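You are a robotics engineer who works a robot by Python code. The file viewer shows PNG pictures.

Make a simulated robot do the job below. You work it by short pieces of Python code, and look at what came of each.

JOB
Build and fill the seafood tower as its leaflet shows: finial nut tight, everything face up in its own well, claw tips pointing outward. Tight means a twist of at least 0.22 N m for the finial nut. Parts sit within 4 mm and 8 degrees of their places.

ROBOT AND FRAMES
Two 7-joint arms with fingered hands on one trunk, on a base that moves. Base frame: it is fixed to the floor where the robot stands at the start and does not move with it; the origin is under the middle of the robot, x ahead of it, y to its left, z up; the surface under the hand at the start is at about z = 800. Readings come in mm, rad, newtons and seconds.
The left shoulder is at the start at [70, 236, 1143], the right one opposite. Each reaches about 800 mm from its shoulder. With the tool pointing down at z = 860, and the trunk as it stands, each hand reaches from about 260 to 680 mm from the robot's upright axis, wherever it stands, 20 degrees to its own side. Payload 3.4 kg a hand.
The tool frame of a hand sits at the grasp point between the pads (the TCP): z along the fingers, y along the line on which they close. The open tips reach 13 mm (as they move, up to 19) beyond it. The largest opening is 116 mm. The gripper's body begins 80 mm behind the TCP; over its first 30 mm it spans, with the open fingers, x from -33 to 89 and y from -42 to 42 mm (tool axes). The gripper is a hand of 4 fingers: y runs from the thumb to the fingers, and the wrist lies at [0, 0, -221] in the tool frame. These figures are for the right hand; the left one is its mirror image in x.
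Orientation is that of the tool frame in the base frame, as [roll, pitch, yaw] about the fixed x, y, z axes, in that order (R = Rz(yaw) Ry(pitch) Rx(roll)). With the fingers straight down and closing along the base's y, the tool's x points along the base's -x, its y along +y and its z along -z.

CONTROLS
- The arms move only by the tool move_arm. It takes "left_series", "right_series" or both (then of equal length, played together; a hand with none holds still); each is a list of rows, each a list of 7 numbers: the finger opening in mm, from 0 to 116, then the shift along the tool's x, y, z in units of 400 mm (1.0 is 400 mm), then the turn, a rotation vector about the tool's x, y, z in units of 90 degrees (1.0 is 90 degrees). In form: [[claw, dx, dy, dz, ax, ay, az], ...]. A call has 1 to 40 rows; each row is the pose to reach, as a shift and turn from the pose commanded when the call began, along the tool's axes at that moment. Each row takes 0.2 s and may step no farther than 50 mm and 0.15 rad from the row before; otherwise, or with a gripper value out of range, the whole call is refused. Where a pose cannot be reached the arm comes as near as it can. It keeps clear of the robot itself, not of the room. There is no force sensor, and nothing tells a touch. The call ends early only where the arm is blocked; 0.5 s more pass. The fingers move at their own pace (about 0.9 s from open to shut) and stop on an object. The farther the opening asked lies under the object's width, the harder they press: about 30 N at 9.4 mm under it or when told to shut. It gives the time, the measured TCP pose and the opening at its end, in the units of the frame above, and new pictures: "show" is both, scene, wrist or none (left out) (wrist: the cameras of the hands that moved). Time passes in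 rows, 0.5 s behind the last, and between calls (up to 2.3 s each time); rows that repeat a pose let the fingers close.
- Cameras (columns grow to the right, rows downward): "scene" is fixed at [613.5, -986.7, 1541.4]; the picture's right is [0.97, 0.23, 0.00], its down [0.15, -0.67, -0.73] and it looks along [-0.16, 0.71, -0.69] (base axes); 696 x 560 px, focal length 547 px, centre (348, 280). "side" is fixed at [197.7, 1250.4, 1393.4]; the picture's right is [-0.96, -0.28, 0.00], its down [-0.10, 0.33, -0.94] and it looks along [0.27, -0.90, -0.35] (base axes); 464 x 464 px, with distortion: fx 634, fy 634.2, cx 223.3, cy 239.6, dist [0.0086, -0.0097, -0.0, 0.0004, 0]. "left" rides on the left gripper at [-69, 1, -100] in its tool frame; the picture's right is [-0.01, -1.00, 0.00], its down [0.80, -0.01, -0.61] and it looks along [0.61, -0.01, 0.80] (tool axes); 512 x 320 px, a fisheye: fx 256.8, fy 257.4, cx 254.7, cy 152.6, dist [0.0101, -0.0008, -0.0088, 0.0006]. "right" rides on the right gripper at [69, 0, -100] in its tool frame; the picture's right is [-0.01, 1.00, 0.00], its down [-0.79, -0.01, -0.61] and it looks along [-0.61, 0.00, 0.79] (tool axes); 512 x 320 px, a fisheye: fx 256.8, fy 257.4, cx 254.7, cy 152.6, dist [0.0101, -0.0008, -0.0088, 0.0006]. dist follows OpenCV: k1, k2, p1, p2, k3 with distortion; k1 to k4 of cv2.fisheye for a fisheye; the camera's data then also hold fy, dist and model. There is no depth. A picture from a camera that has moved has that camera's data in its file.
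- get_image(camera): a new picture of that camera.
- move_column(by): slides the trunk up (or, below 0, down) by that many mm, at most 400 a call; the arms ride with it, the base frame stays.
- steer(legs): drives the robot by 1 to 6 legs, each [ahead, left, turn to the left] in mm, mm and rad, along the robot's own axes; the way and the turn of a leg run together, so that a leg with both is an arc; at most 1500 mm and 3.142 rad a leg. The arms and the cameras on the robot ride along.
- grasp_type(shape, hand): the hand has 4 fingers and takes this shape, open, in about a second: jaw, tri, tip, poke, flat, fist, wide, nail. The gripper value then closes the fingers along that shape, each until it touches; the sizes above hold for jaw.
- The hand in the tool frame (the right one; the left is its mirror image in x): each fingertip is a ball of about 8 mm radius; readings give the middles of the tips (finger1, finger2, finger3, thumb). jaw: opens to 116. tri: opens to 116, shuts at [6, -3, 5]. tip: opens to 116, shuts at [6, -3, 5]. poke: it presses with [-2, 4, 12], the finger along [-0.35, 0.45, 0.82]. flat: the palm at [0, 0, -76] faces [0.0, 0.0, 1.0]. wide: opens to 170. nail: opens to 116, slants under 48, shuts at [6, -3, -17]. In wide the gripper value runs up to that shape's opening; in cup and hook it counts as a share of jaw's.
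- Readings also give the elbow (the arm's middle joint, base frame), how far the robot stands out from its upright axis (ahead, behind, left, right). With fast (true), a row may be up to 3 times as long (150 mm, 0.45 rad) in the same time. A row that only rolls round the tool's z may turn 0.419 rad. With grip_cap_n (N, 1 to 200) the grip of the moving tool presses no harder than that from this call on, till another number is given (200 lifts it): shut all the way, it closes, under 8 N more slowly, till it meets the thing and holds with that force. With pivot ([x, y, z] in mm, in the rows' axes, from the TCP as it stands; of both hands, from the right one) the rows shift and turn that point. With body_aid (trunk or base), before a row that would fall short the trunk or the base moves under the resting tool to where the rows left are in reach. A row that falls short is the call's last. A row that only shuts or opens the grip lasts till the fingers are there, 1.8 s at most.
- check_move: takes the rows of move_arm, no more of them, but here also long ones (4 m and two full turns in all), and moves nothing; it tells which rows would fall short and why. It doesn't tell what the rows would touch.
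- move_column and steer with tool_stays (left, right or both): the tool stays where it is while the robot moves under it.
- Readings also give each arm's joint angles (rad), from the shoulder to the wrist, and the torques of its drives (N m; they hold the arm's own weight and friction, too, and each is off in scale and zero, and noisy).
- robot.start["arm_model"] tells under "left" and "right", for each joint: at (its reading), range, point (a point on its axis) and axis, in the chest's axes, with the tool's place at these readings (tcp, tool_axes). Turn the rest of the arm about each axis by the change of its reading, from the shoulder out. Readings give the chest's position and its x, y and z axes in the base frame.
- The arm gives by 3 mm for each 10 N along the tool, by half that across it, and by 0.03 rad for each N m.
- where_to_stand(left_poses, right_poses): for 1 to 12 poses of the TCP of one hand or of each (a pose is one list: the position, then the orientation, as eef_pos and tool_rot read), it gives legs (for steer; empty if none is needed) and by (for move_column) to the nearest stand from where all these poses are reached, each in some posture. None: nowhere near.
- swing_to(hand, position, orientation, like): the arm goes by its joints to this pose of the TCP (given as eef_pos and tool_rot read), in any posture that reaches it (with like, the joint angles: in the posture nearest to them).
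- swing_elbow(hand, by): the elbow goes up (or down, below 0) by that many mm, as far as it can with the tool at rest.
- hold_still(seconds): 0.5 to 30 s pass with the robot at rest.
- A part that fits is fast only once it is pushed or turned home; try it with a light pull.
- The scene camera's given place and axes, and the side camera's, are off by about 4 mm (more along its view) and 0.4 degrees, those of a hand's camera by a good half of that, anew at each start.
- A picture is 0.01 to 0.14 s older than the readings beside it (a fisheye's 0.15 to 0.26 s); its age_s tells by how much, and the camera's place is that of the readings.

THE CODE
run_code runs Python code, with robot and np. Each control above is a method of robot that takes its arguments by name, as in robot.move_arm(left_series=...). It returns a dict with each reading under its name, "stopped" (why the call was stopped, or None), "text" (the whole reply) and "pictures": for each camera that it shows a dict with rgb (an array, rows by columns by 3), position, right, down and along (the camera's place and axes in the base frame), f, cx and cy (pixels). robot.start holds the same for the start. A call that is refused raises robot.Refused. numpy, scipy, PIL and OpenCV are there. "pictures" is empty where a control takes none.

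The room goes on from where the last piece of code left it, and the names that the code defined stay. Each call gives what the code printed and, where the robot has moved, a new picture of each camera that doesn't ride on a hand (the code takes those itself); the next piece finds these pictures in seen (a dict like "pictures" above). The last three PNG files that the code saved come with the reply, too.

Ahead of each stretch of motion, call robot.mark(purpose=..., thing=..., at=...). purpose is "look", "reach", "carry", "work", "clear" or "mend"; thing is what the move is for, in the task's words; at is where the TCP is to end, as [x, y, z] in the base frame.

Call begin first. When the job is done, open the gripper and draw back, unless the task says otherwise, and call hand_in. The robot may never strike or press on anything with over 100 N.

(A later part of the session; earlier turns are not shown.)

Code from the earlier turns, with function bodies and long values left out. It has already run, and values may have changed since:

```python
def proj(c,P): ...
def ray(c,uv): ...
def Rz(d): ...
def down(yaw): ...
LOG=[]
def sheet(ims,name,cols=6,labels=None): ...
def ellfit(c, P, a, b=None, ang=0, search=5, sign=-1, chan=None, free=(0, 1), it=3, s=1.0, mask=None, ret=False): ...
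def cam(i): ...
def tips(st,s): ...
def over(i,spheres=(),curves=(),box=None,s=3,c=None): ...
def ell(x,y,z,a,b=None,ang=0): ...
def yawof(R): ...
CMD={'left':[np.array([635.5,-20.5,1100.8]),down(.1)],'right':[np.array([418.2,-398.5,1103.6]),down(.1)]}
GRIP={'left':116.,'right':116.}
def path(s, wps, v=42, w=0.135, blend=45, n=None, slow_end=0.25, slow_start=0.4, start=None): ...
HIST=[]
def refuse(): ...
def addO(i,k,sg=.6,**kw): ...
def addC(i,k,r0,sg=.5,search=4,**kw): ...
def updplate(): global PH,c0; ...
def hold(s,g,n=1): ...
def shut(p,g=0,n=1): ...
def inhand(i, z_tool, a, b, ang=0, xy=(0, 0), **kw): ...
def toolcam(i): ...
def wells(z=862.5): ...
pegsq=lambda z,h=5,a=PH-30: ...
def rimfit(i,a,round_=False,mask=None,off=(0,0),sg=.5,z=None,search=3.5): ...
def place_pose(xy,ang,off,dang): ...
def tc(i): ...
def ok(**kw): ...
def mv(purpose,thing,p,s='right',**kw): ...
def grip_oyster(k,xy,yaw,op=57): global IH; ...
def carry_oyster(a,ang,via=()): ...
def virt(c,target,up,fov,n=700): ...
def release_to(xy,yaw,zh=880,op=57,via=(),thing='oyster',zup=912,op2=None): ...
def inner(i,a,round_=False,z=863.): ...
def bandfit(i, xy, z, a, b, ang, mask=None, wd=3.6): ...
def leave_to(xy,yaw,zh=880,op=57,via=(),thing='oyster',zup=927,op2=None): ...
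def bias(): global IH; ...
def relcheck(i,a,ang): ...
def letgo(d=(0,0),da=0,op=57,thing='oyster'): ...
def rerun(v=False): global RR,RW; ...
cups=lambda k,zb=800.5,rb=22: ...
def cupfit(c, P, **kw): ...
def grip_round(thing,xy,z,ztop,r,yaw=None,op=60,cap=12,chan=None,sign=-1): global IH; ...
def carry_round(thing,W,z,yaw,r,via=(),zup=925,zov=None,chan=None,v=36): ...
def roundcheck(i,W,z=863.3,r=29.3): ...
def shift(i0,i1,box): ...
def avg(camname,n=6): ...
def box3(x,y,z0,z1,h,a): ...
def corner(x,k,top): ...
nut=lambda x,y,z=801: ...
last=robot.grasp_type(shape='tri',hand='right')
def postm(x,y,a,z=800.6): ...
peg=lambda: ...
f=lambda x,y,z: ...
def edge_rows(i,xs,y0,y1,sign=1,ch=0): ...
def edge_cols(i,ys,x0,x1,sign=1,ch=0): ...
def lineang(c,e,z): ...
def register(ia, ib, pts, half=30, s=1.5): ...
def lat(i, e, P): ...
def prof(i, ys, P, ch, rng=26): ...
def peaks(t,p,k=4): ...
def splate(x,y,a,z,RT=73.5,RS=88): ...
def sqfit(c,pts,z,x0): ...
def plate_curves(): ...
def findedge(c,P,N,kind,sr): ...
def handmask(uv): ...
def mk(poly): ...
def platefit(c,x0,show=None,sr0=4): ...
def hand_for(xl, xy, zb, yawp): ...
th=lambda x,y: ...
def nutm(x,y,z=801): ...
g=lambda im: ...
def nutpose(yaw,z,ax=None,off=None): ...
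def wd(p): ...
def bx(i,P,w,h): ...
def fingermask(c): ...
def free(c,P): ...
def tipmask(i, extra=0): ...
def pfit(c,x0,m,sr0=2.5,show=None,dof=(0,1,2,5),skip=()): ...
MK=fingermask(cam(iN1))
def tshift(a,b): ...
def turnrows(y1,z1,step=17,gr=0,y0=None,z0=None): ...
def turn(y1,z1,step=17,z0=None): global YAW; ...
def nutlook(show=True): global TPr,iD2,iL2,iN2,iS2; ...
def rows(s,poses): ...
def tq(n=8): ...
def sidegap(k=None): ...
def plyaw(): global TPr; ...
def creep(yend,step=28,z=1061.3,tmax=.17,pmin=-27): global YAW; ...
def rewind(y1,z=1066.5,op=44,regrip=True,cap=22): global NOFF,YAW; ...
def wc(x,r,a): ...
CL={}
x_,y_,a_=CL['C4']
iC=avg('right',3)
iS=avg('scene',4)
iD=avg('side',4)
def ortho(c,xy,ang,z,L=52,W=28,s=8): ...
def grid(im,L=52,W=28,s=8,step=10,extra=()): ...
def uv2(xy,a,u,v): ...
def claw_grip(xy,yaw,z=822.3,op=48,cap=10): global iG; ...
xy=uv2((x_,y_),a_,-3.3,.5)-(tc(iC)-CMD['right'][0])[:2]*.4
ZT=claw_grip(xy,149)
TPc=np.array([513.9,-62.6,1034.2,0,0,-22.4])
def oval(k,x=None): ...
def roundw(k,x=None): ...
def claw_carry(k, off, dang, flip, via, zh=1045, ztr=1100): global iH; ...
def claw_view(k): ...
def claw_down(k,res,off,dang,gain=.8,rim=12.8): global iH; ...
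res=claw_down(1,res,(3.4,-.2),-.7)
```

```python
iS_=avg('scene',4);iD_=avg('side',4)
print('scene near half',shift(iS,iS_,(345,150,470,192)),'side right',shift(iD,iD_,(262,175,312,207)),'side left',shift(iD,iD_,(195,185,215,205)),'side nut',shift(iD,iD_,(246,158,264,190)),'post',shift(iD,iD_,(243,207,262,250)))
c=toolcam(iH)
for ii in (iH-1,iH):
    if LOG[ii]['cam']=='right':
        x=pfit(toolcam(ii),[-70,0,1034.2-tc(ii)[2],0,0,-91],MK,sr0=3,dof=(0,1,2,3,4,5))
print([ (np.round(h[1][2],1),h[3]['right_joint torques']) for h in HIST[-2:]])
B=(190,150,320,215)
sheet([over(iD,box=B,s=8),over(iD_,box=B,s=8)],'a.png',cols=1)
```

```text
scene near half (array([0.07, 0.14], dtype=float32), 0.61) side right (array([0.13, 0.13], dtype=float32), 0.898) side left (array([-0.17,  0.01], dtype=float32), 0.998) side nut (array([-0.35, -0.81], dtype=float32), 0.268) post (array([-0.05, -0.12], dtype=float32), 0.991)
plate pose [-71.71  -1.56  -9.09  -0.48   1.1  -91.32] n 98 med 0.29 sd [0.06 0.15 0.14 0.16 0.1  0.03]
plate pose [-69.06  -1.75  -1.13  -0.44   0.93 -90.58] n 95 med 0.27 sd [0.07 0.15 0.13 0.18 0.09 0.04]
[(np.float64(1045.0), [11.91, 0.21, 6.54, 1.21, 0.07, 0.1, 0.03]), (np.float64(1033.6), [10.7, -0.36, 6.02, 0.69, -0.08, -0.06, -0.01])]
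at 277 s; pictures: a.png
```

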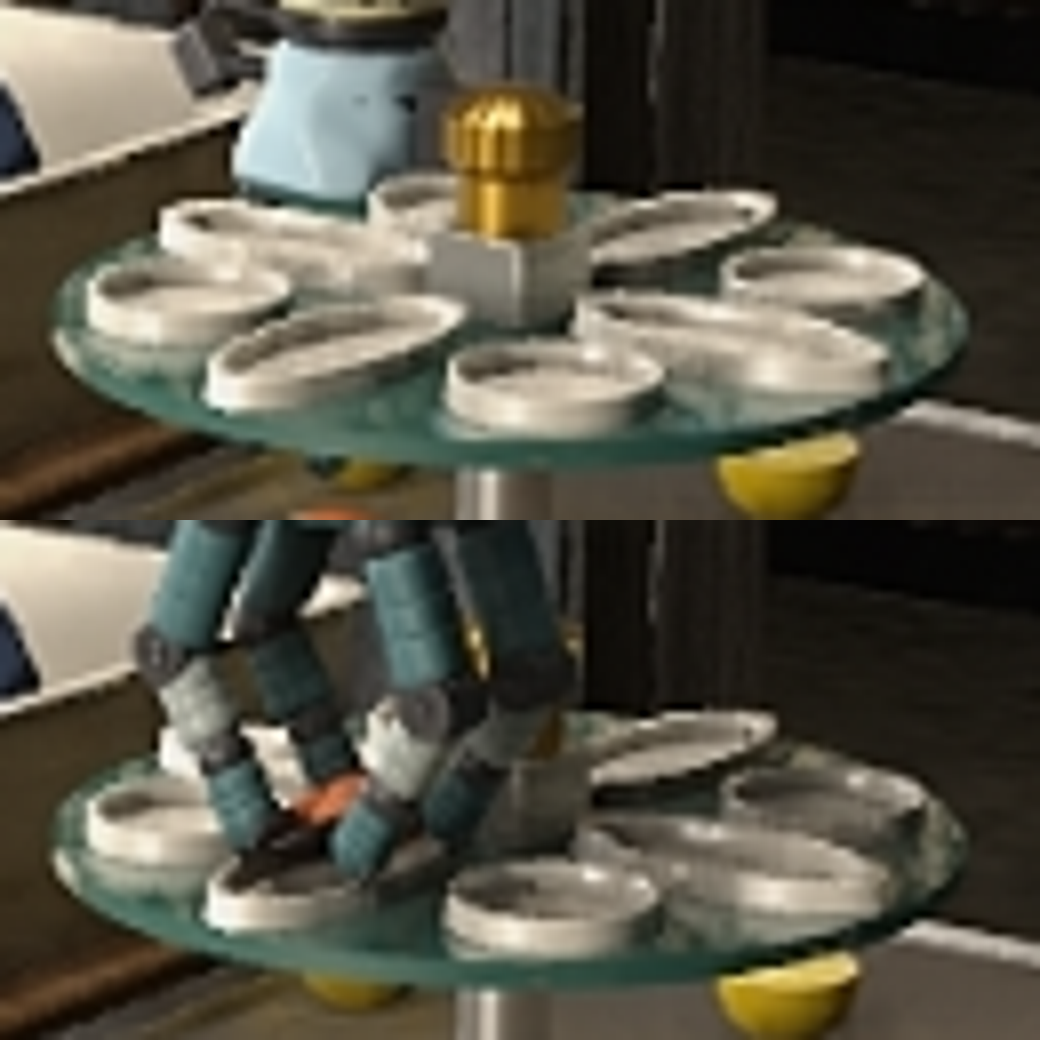

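```python
iOld=iH
iH=avg('right',2);print(tc(iH),LOG[iH]['raw'].get('age_s'),LOG[iOld]['raw'].get('age_s'),shift(iOld,iH,(60,5,180,90)))
res=claw_view(1)
print(robot.get_image(camera='right')['text'])
```

```text
[ 541.15    0.77 1033.14] 0.231 0.231 (array([-0.03,  0.02], dtype=float32), 0.999)
plate pose [-69.11   0.09  -1.61   0.     0.   -90.71] n 108 med 0.44 sd [0.05 0.08 0.12 0.03]
well in hand [ 4.38 -0.81] -0.7053723424214127 rim below tcp 16.1
taken
at 277 s; pictures: b.png, a.png
```

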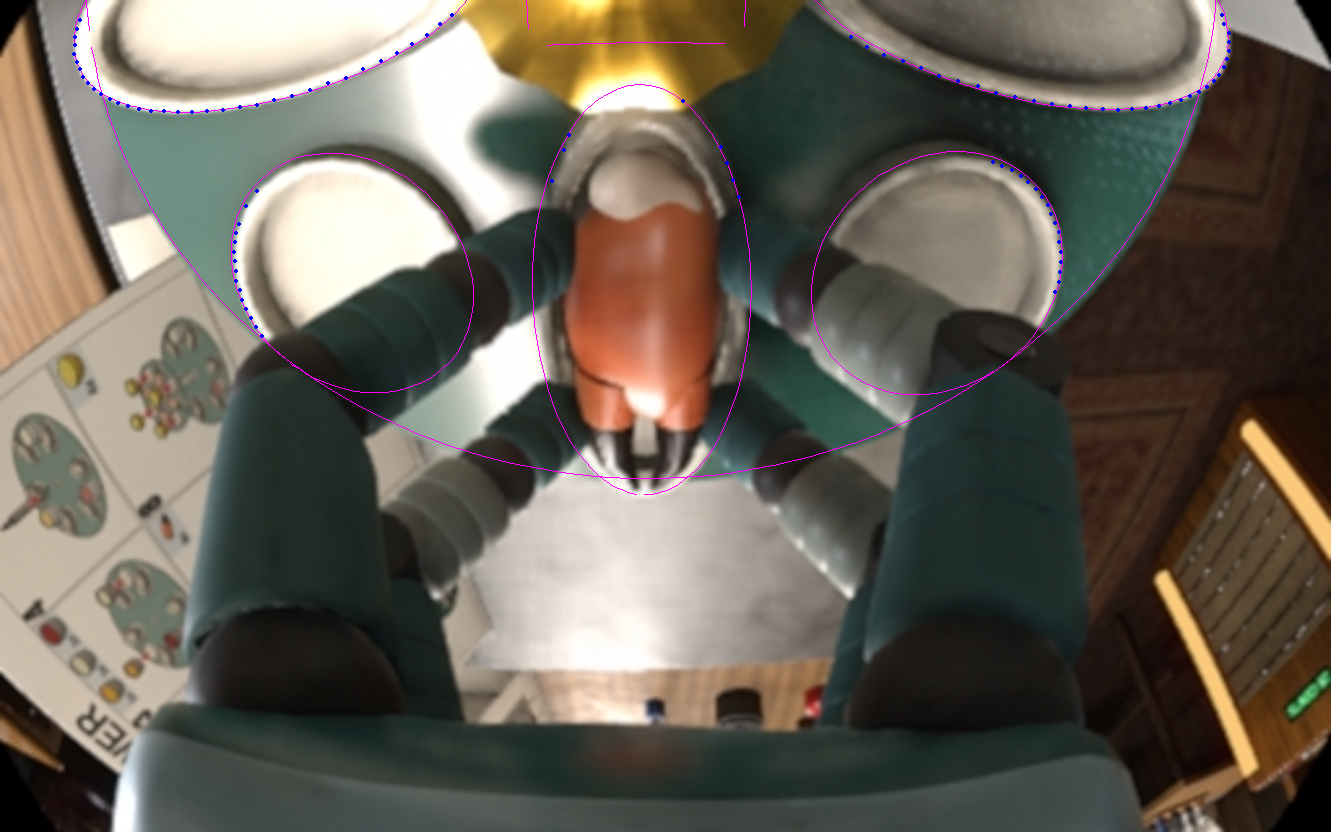

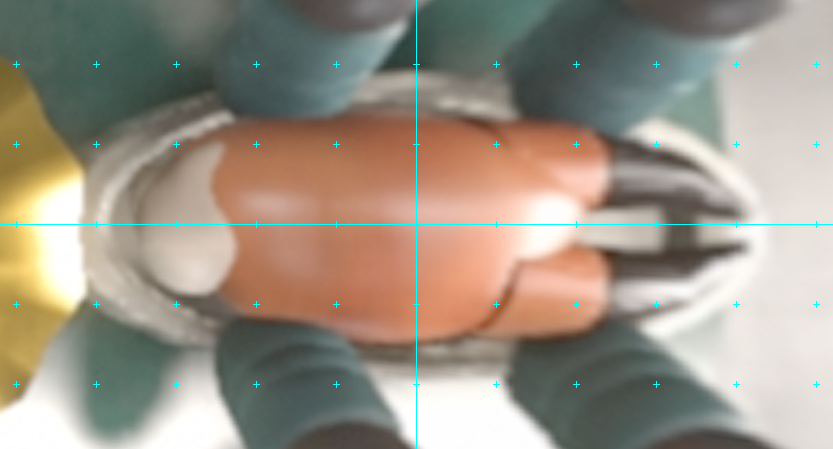

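```python
T_=tips(last,'right');print(T_)
cur=splate(TPc[0],TPc[1],TPc[5],1034.2)
B=(205,170,255,205)
a=over(iD_,box=B,s=16);b=over(iD_,spheres=[(t,8) for t in T_],curves=cur,box=B,s=16)
iL_=avg('left',4);B2=bx(iL_,(*oval(1)[0],1025),30,22)
c_=over(iL_,box=B2,s=13);d_=over(iL_,spheres=[(t,8) for t in T_],curves=cur,box=B2,s=13)
sheet([g(a),g(b),g(c_),g(d_)],'a.png',cols=2)
```

```text
[[ 516.67   -8.7  1028.35]
 [ 531.63   25.48 1029.01]
 [ 565.87   12.76 1028.65]
 [ 550.19  -22.63 1029.39]]
at 277 s; pictures: a.png
```

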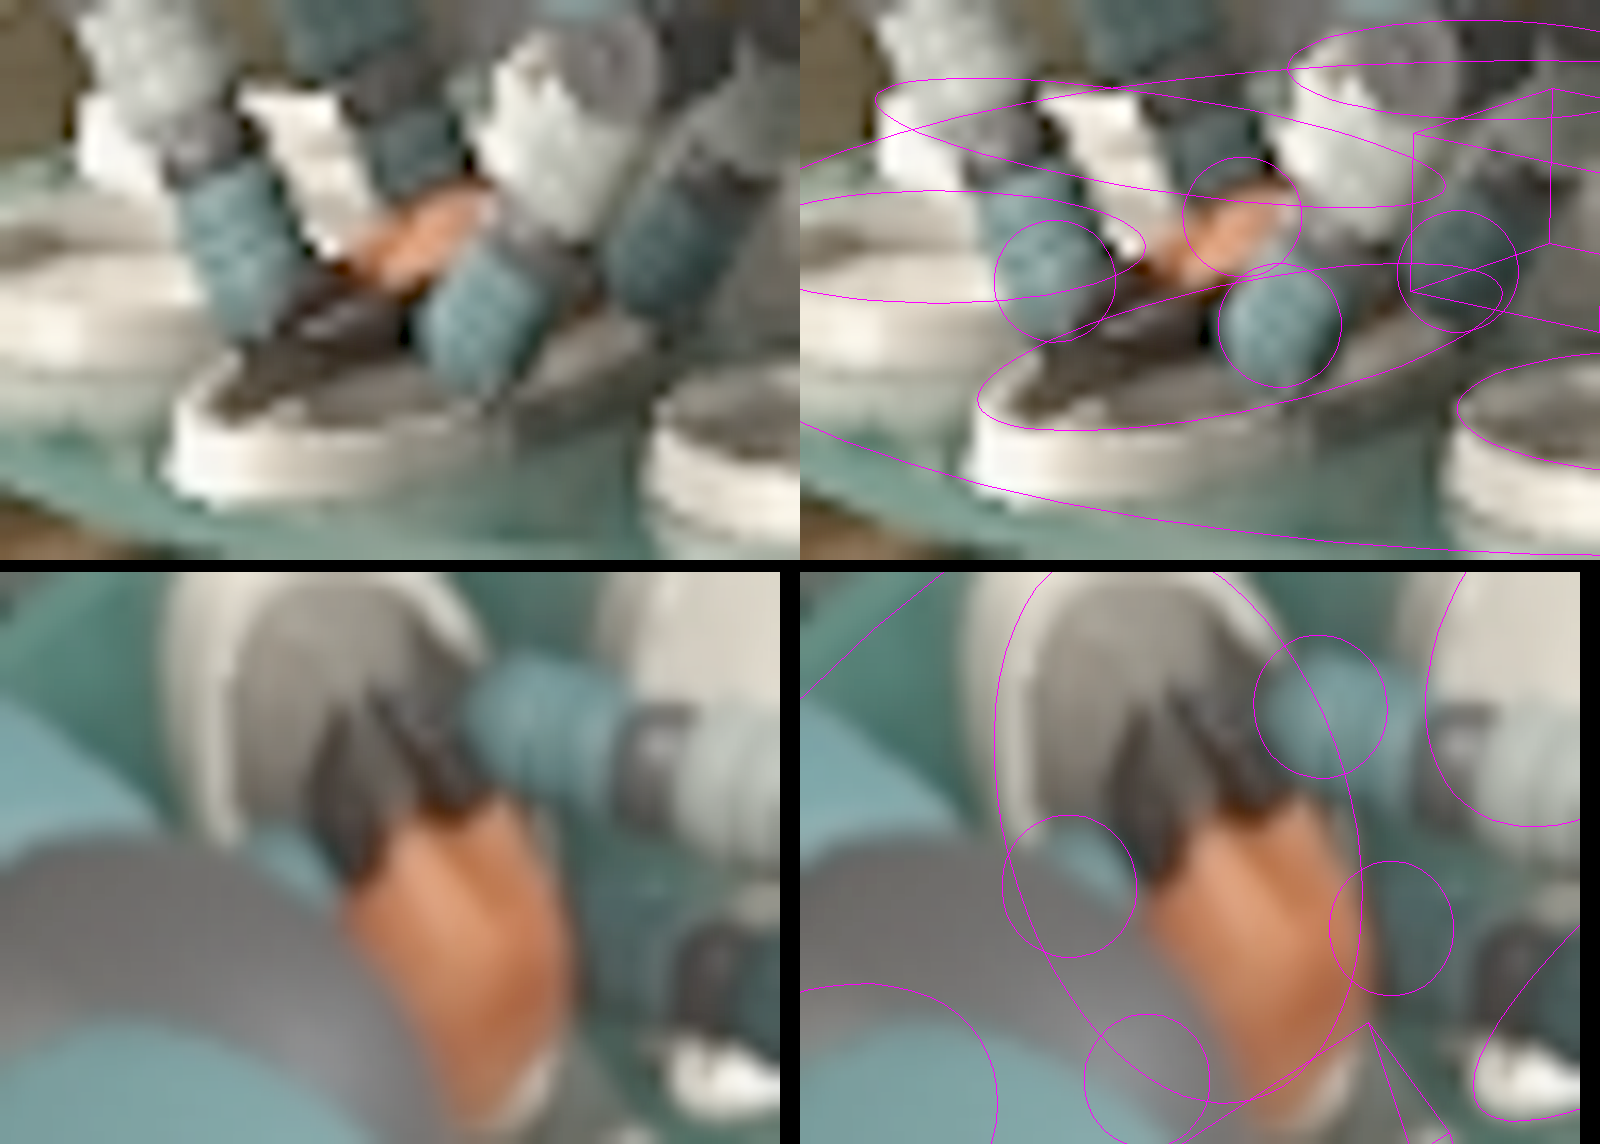

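```python
def claw_release(dz=1.2,op=42,d=(0,0)):
    global iH
    P,R=CMD['right'];P=P+[d[0],d[1],-dz]
    mv('carry','crab claw',[(P,R,0),(P,R,op)])
    iH=avg('right',2)
ZT0=ZT
claw_release();ZT=ZT0+2.5
res=claw_view(1)
```

```text
right 2 rows; at [ 540.9    0.2 1030.9] yaw 67.6 err [-0.5  -0.77 -1.46] [-0.07 -0.01 -0.08] w 42.8 q [ 1.35  0.28 -1.49  1.75 -1.78  1.63  1.84] chest z 1298.4
plate pose [-68.95  -0.43   3.2    0.     0.   -89.33] n 107 med 0.5 sd [0.05 0.08 0.11 0.04]
well in hand [4.55 0.42] 0.6670886761154122 rim below tcp 11.3
at 279 s; pictures: scene, side, b.png, a.png
```

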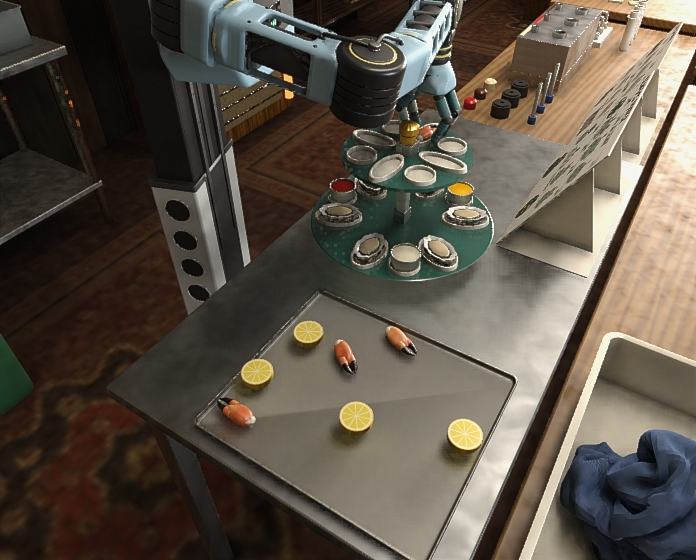

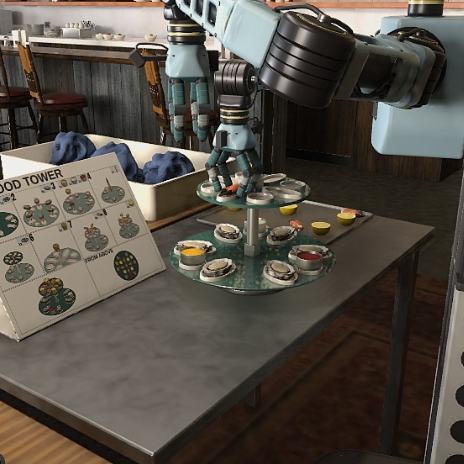

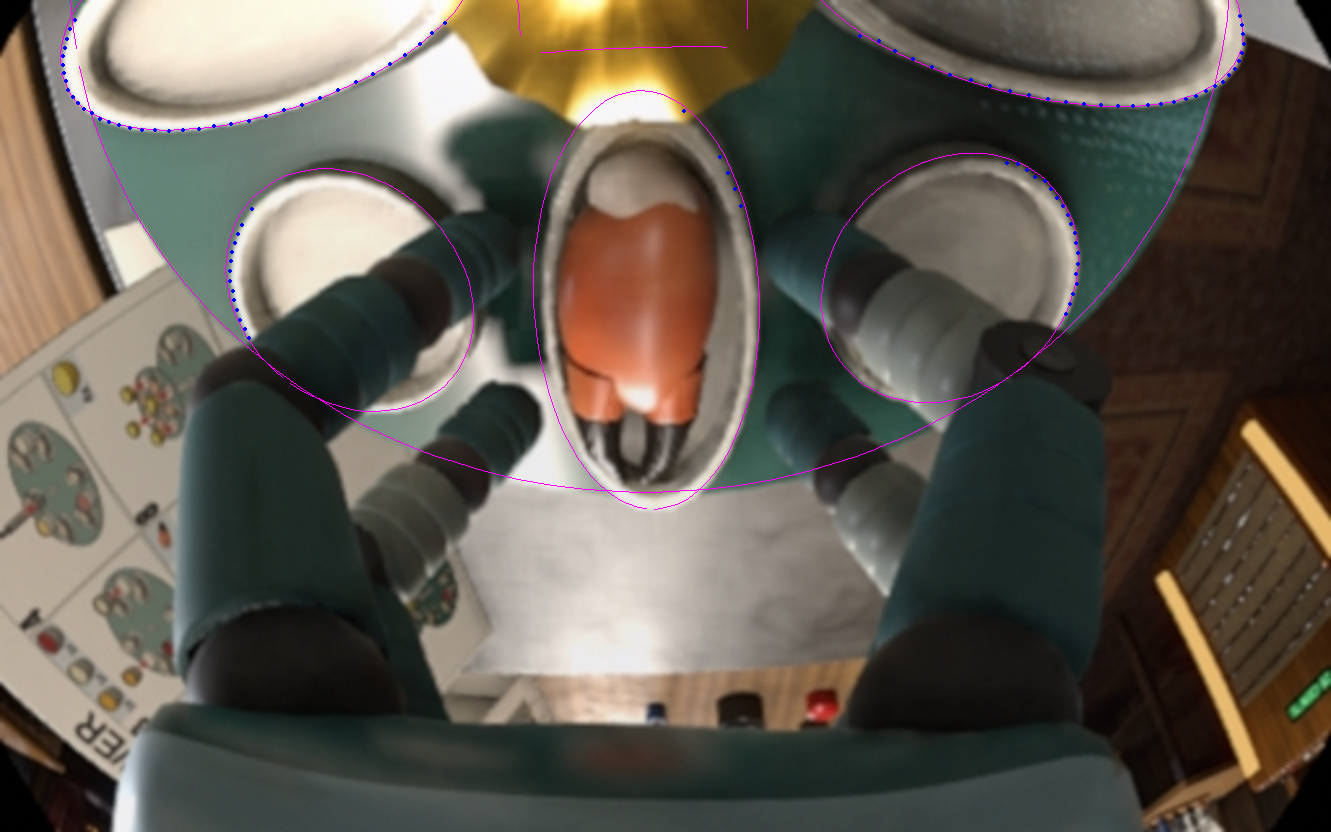

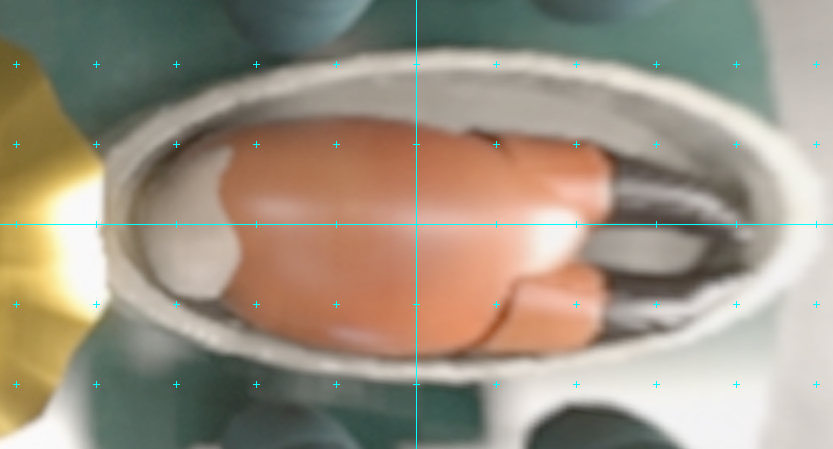

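```python
last=robot.hold_still(seconds=0.5)
iH=avg('right',3);print(tc(iH),last['right_fingertips'],last['right_joint torques'])
res=claw_view(1)
```

```text
[ 541.24    0.37 1031.1 ] [[19.2, 29.1, 5.0], [-18.7, 29.2, 4.0], [-19.3, -28.4, 5.5], [19.5, -28.6, 4.0]] [11.39, -0.35, 6.23, 1.12, 0.03, 0.02, 0.01]
plate pose [-69.01  -0.02   2.91   0.     0.   -89.32] n 105 med 0.51 sd [0.05 0.1  0.11 0.04]
well in hand [4.49 0.85] 0.6775189994896493 rim below tcp 11.6
at 279 s; pictures: scene, side, b.png, a.png
```

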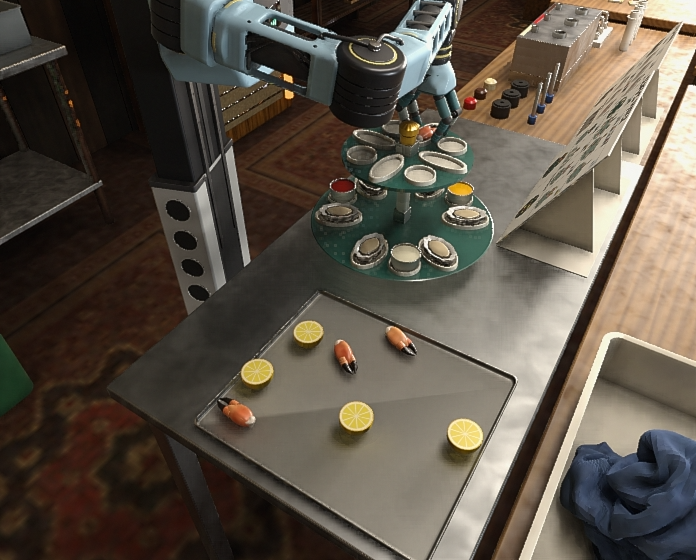

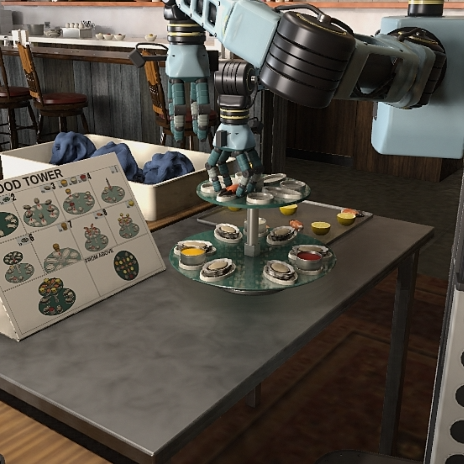

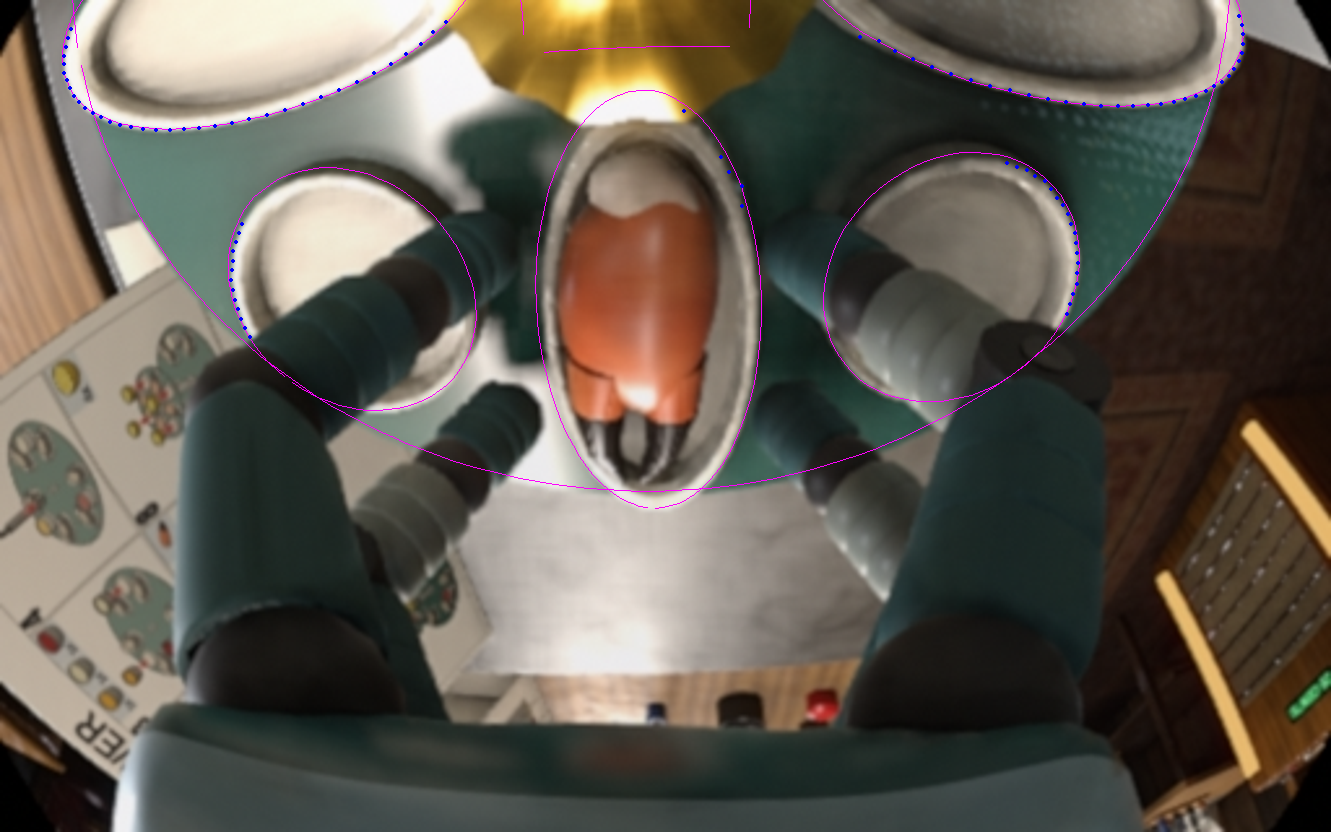

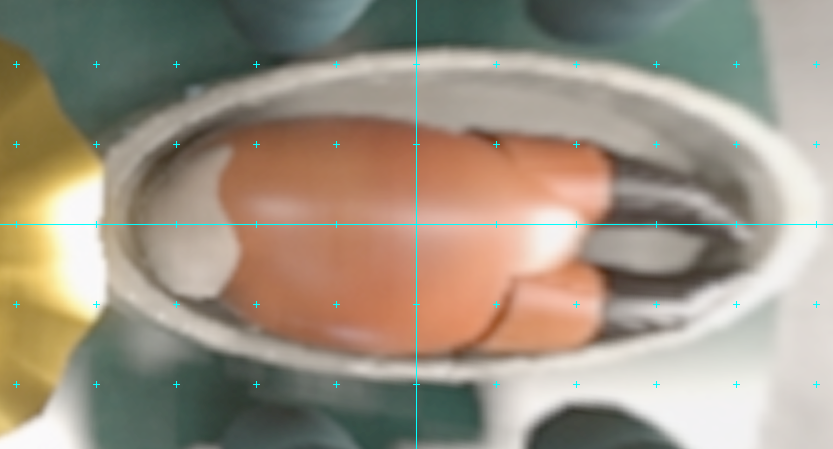

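```python
P,R=CMD['right'];yaw=yawof(R)
P=P+np.r_[Rz(yaw)[:2,:2]@[0.5,1.2],1.8];R=Rz(1.0)@R
mv('mend','crab claw',[(P,R,42),(P,R,0)],grip_cap_n=8)
iH=avg('right',2);print(tc(iH),last['right_fingertips']);ZT=ZT0+4
res=claw_view(1)
```

```text
right 2 rows; at [ 541.     1.5 1033.3] yaw 68.6 err [ 0.52 -0.38 -0.86] [-0.15  0.09 -0.05] w 23.1 q [ 1.35  0.28 -1.49  1.75 -1.77  1.63  1.83] chest z 1298.4
[ 540.01    1.82 1034.16] [[19.6, 17.8, 4.2], [-18.6, 19.0, 4.3], [-18.9, -18.1, 3.2], [19.1, -18.1, 4.2]]
plate pose [-69.29   0.42   0.41   0.     0.   -90.2 ] n 106 med 0.52 sd [0.07 0.1  0.13 0.04]
well in hand [4.21 0.15] -0.2045399696766026 rim below tcp 14.1
at 281 s; pictures: scene, side, b.png, a.png
```

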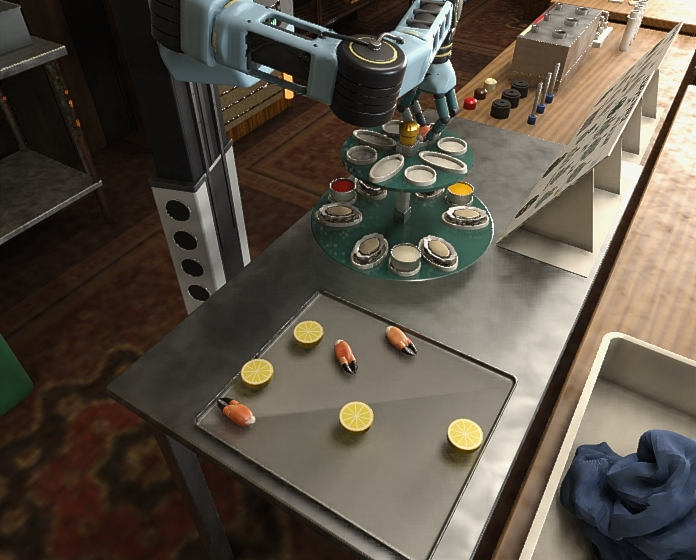

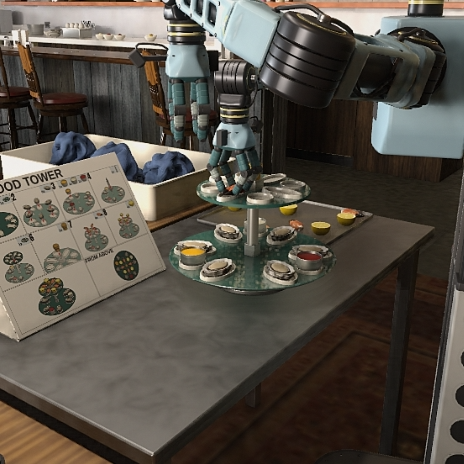

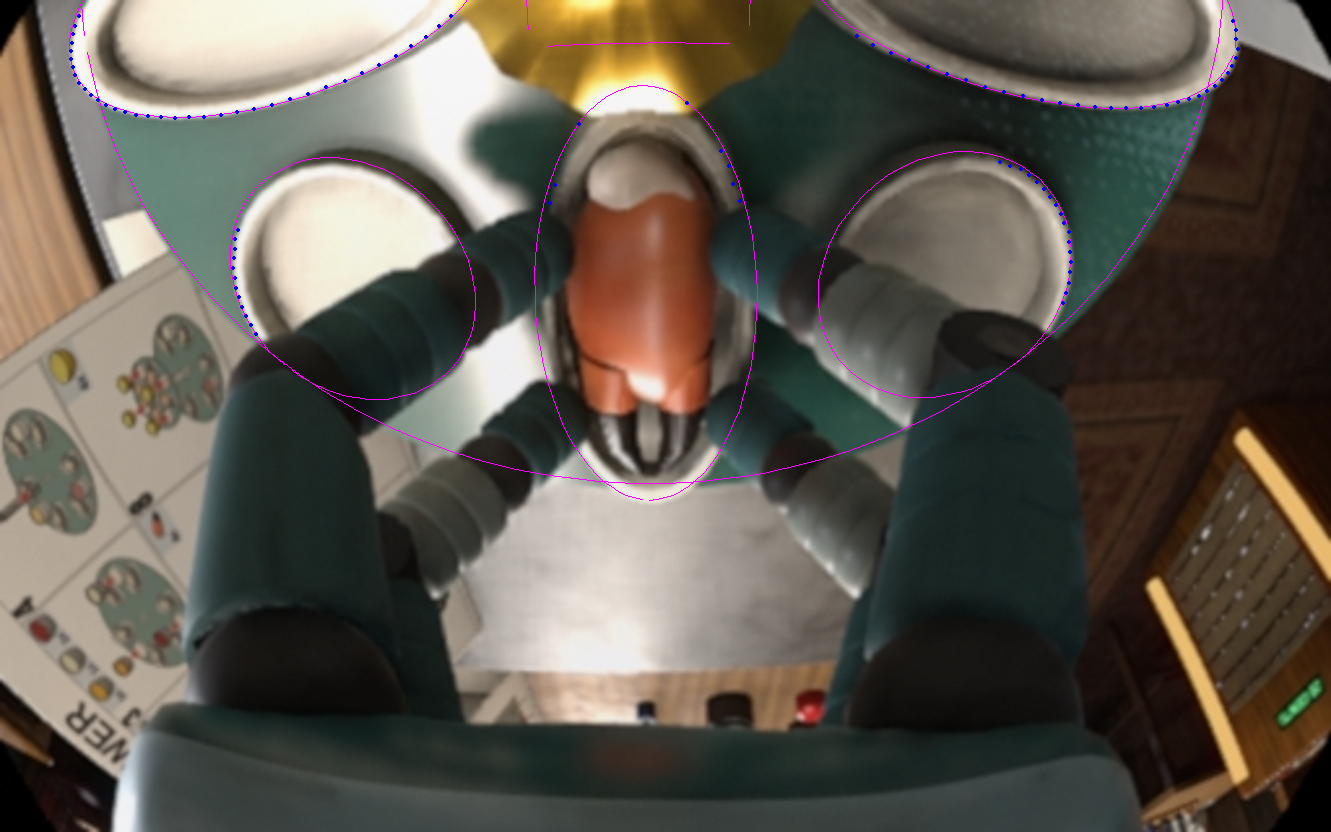

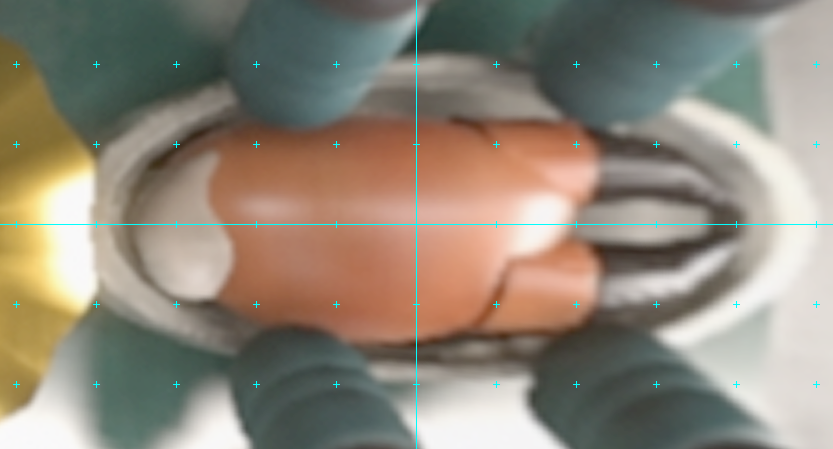

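```python
P,R=CMD['right']
mv('clear','crab claw',[(P,R,42)])
iH=avg('right',2);res=claw_view(1)
```

```text
right 1 rows; at [ 541.     1.5 1033.3] yaw 68.6 err [ 0.52 -0.38 -0.86] [-0.15  0.09 -0.05] w 42.4 q [ 1.35  0.28 -1.49  1.75 -1.77  1.63  1.83] chest z 1298.4
plate pose [-69.31   0.38   0.48   0.     0.   -90.18] n 115 med 0.6 sd [0.05 0.08 0.1  0.03]
well in hand [4.19 0.15] -0.18099566156990932 rim below tcp 14.0
at 282 s; pictures: scene, side, b.png, a.png
```

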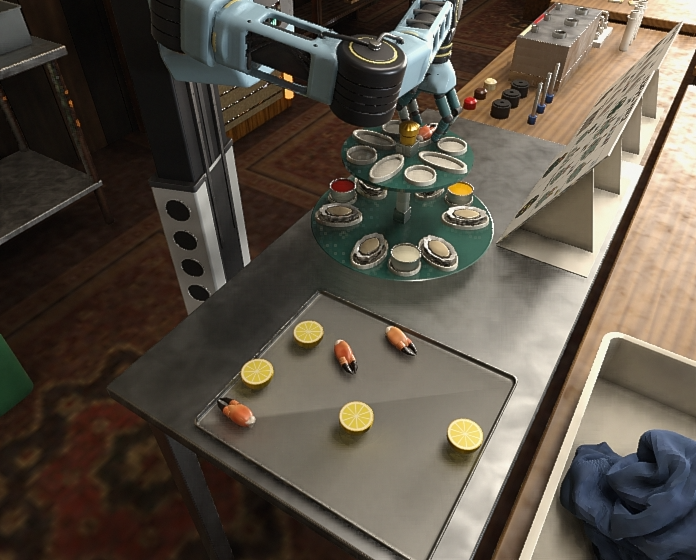

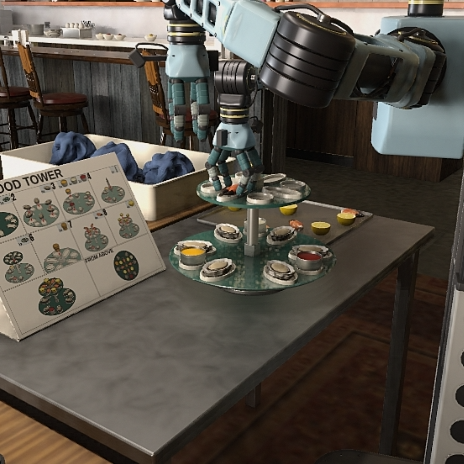

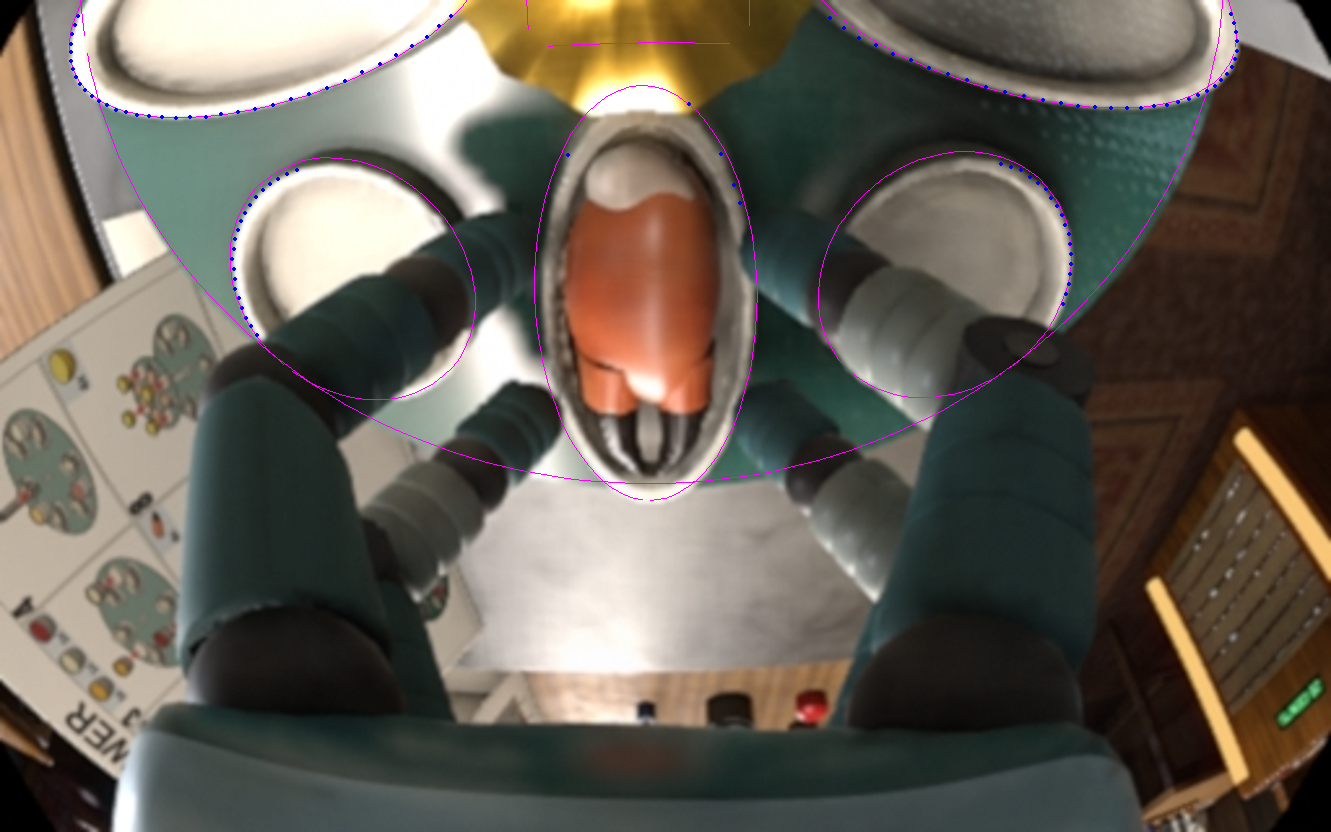

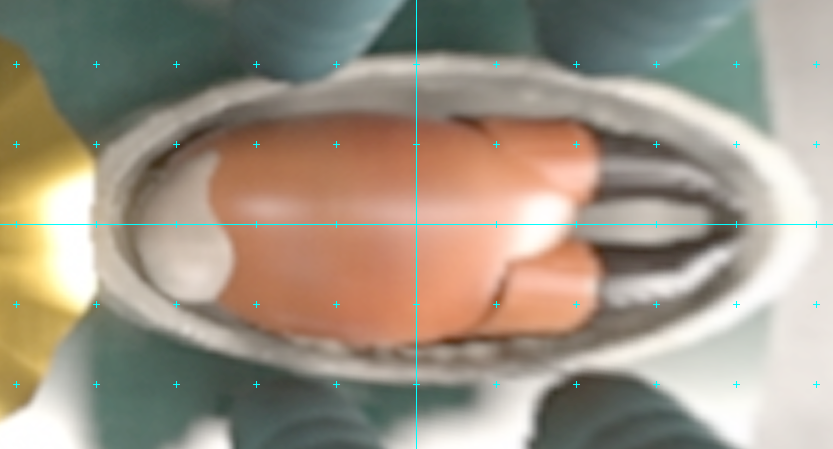

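```python
import io,contextlib
out=[]
for k in (134,147,166,167,181,187,188,201,202,116,165,164,179,180,214):
    c=toolcam(k);P,R=LOG[k]['tcp'];yaw=yawof(R)
    with contextlib.redirect_stdout(io.StringIO()):
        x=pfit(c,[0,0,1034.2-P[2],0,0,(-22.5 if k>130 else -19)-yaw],MK,sr0=3.5)
    for q in range(4):
        W,A=oval(q,x);t=np.linspace(0,2*np.pi,60);uv=proj(c,ell(*W,x[2]-14.5,49,23,A))
        uv=uv.round().astype(int)
        vis=(uv[:,1]>2)&(uv[:,1]<315);vis[vis]&=MK[uv[vis,1],uv[vis,0]]==0
        if vis.mean()>.9:
            par,e=ellfit(c,(*W,x[2]-14.5),48,21.5,A,search=2,free=(0,1,2,3,4),chan=(1,0,0))
            d=(par[:2]-x[:2])@Rz(A)[:2,:2];out.append([k,*d,par[2],par[3],par[4]-A,e])
print(np.array(out))
k=134
c=toolcam(k);P,R=LOG[k]['tcp'];yaw=yawof(R);x=pfit(c,[0,0,1034.2-P[2],0,0,-21.5-yaw],MK,sr0=3.5)
ims=[]
for q in range(4):
    W,A=oval(q,x);ims.append(grid(ortho(c,W,A,x[2]-14.5)))
sheet(ims,'a.png',cols=2)
```

```text
[]
plate pose [  -0.04    0.02  -30.36    0.      0.   -201.49] n 131 med 0.32 sd [0.05 0.07 0.1  0.03]
at 282 s; pictures: a.png
```

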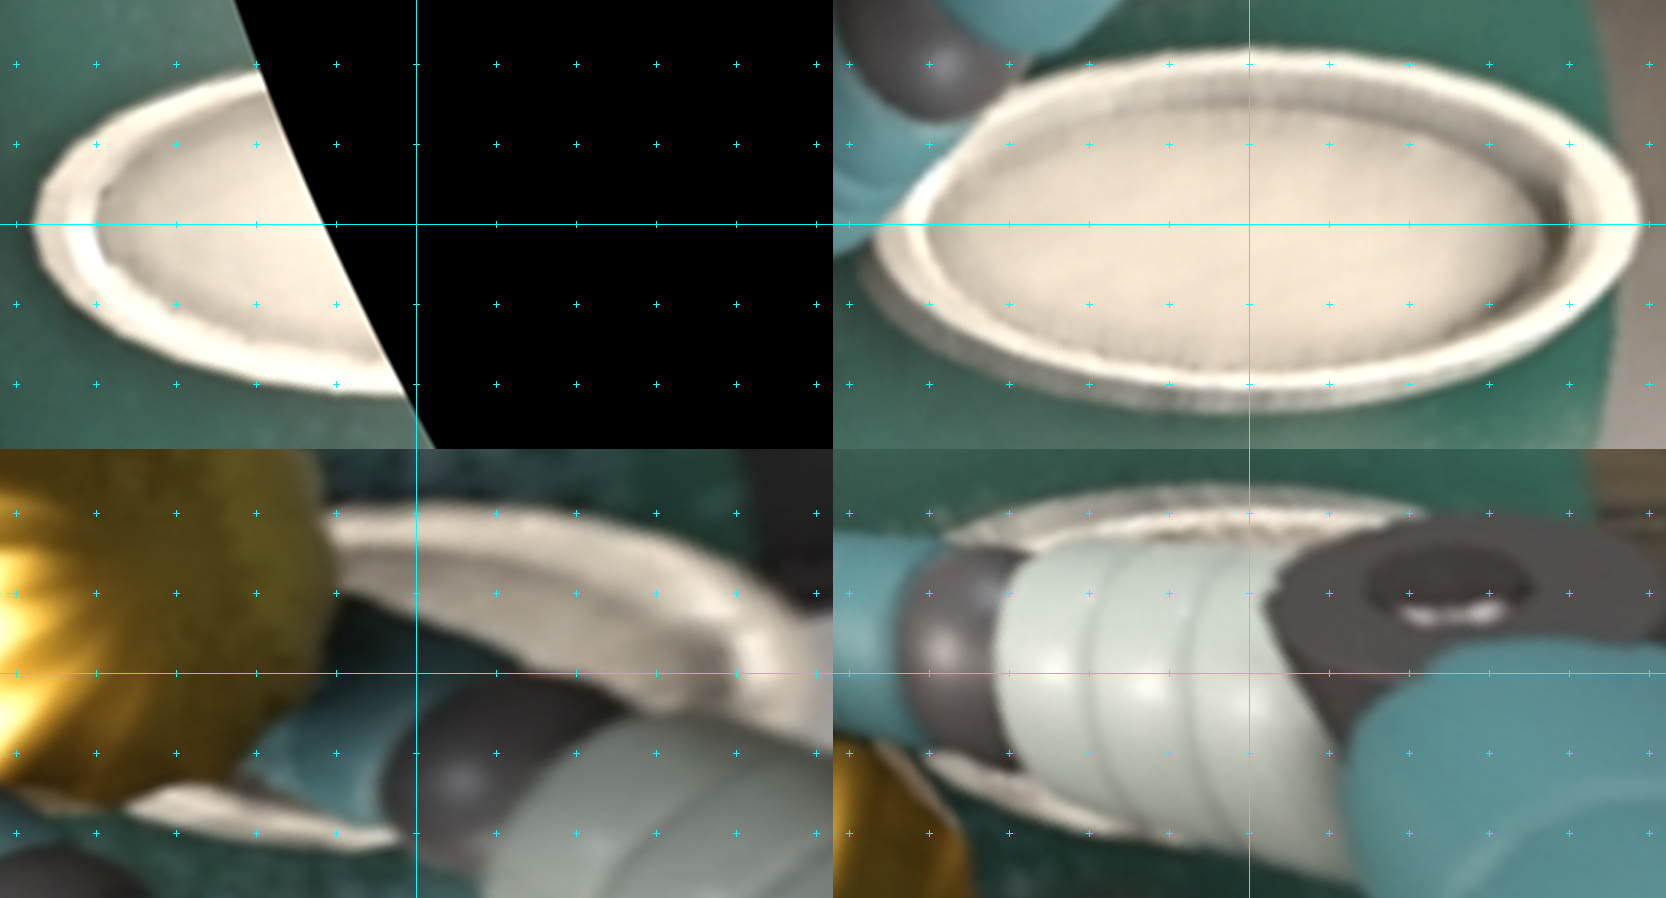

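```python
TPc[5]=-21.6
def oval(k,x=None):
    x=TPc if x is None else x;return wc(x,74.2,90*k),(x[5]+90*k)%360
def to_tray(xy,yaw,via,op=48,op0=None,zh=872,thing='crab claw',ztr=1102):
    global iC
    P0=CMD['right'][0]
    p=path('right',[((*P0[:2],ztr+8),None,op0 or GRIP['right'])]+list(via)+[((*xy,zh+55),down(yaw),op),((*xy,zh),None,op)],blend=40,slow_start=.3,v=43,w=.13)
    print(len(p),wd(p).min())
    mv('reach',thing,p)
    iC=avg('right',3)
x_,y_,a_=CL['C1']
to_tray((x_,y_),a_,[((520,-190,1102),down(95),None),((470,-350,1050),down(120),None)],op=40)
sheet([over(iC,curves=[ell(x_,y_,814,38.5,15,a_),ell(345,-487.7,830,26)],s=1.63),grid(g(ortho(cam(iC),(x_,y_),a_,814)))],'a.png',cols=1);print(tc(iC))
```

```text
20 278.0
right 20 rows; at [ 332.5 -556.3  870. ] yaw 158.8 err [-0.4  -1.19 -2.  ] [ 0.13 -0.24  0.28] w 40.7 q [ 1.04  1.94 -1.95  1.88 -1.66  0.68 -1.26] chest z 1299.2
[ 332.51 -555.78  868.71]
at 287 s; pictures: scene, side, a.png
```

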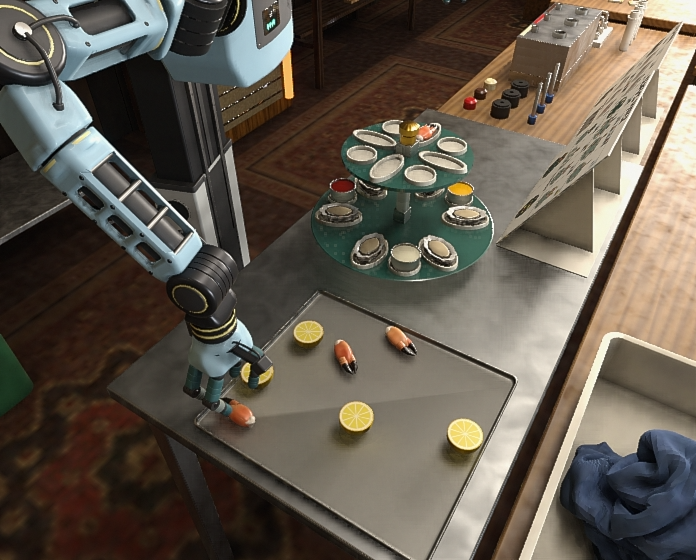

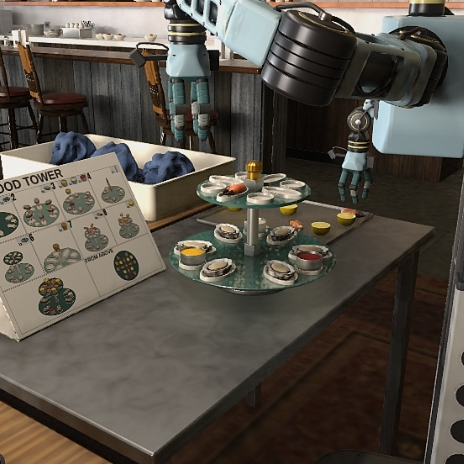

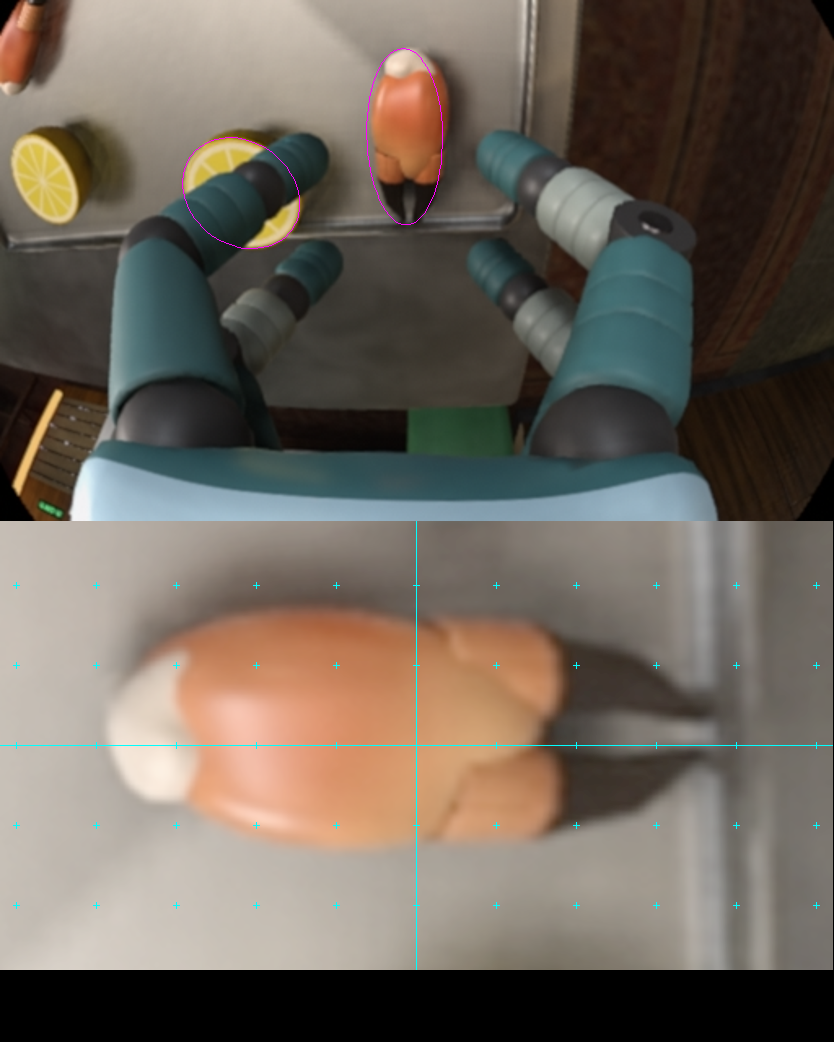

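```python
c=toolcam(iC)
def onX(uv,X):
    o=c['position'];d=np.ravel(ray(c,np.array(uv,float))[-1]) if isinstance(ray(c,np.array(uv,float)),tuple) else np.ravel(ray(c,np.array(uv,float)))
    return o+d*(X-o[0])/d[0]
for nm,uv in (('tip',(303,155)),('joint',(258,182)),('knuckle',(160,250)),('outer1',(275,143)),('outer2',(240,163)),('outer3',(200,185))):
    print(nm,onX(np.array(uv)/1.63,-19))
par,e=ellfit(cam(iC),(345,-487.7,830),26,search=3,free=(0,1),chan=(.5,.5,-.3),mask=lambda t:np.ones(len(t),bool));print(par,e)
print((par[:2]-uv2((x_,y_),a_,-.6,2.1))@Rz(a_-.7)[:2,:2])
```

```text
tip [-19.   -27.47  -4.47]
joint [-19.   -35.9   10.61]
knuckle [-19.   -50.25  38.51]
outer1 [-19.   -38.8  -14.51]
outer2 [-19.   -45.55  -1.5 ]
outer3 [-19.   -53.    10.45]
[ 345.   -488.06   26.     26.      0.  ] 0.29558019752860987
[ 14.74 -68.75]
at 287 s; pictures: none, as the robot has not moved
```

```python
xy=uv2((x_,y_),a_,-.6-3.2,2.1+1.3)-(tc(iC)-CMD['right'][0])[:2]*.4
ZT=claw_grip(xy,a_-.7,z=825,op=37,cap=10)
```

```text
right 5 rows; at [ 334.6 -558.2  823.8] yaw 157.9 err [-0.75  1.2  -1.2 ] [0.2  0.1  0.07] w 22.5 q [ 1.01  1.78 -2.04  1.73 -1.62  0.55 -1.23] chest z 1299.2
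[[19.2, 18.1, 4.4], [-19.0, 17.8, 4.1], [-19.0, -19.1, 3.8], [18.9, -18.7, 4.3]] [ 334.41 -558.95  823.99]
at 290 s; pictures: scene, side, a.png
```

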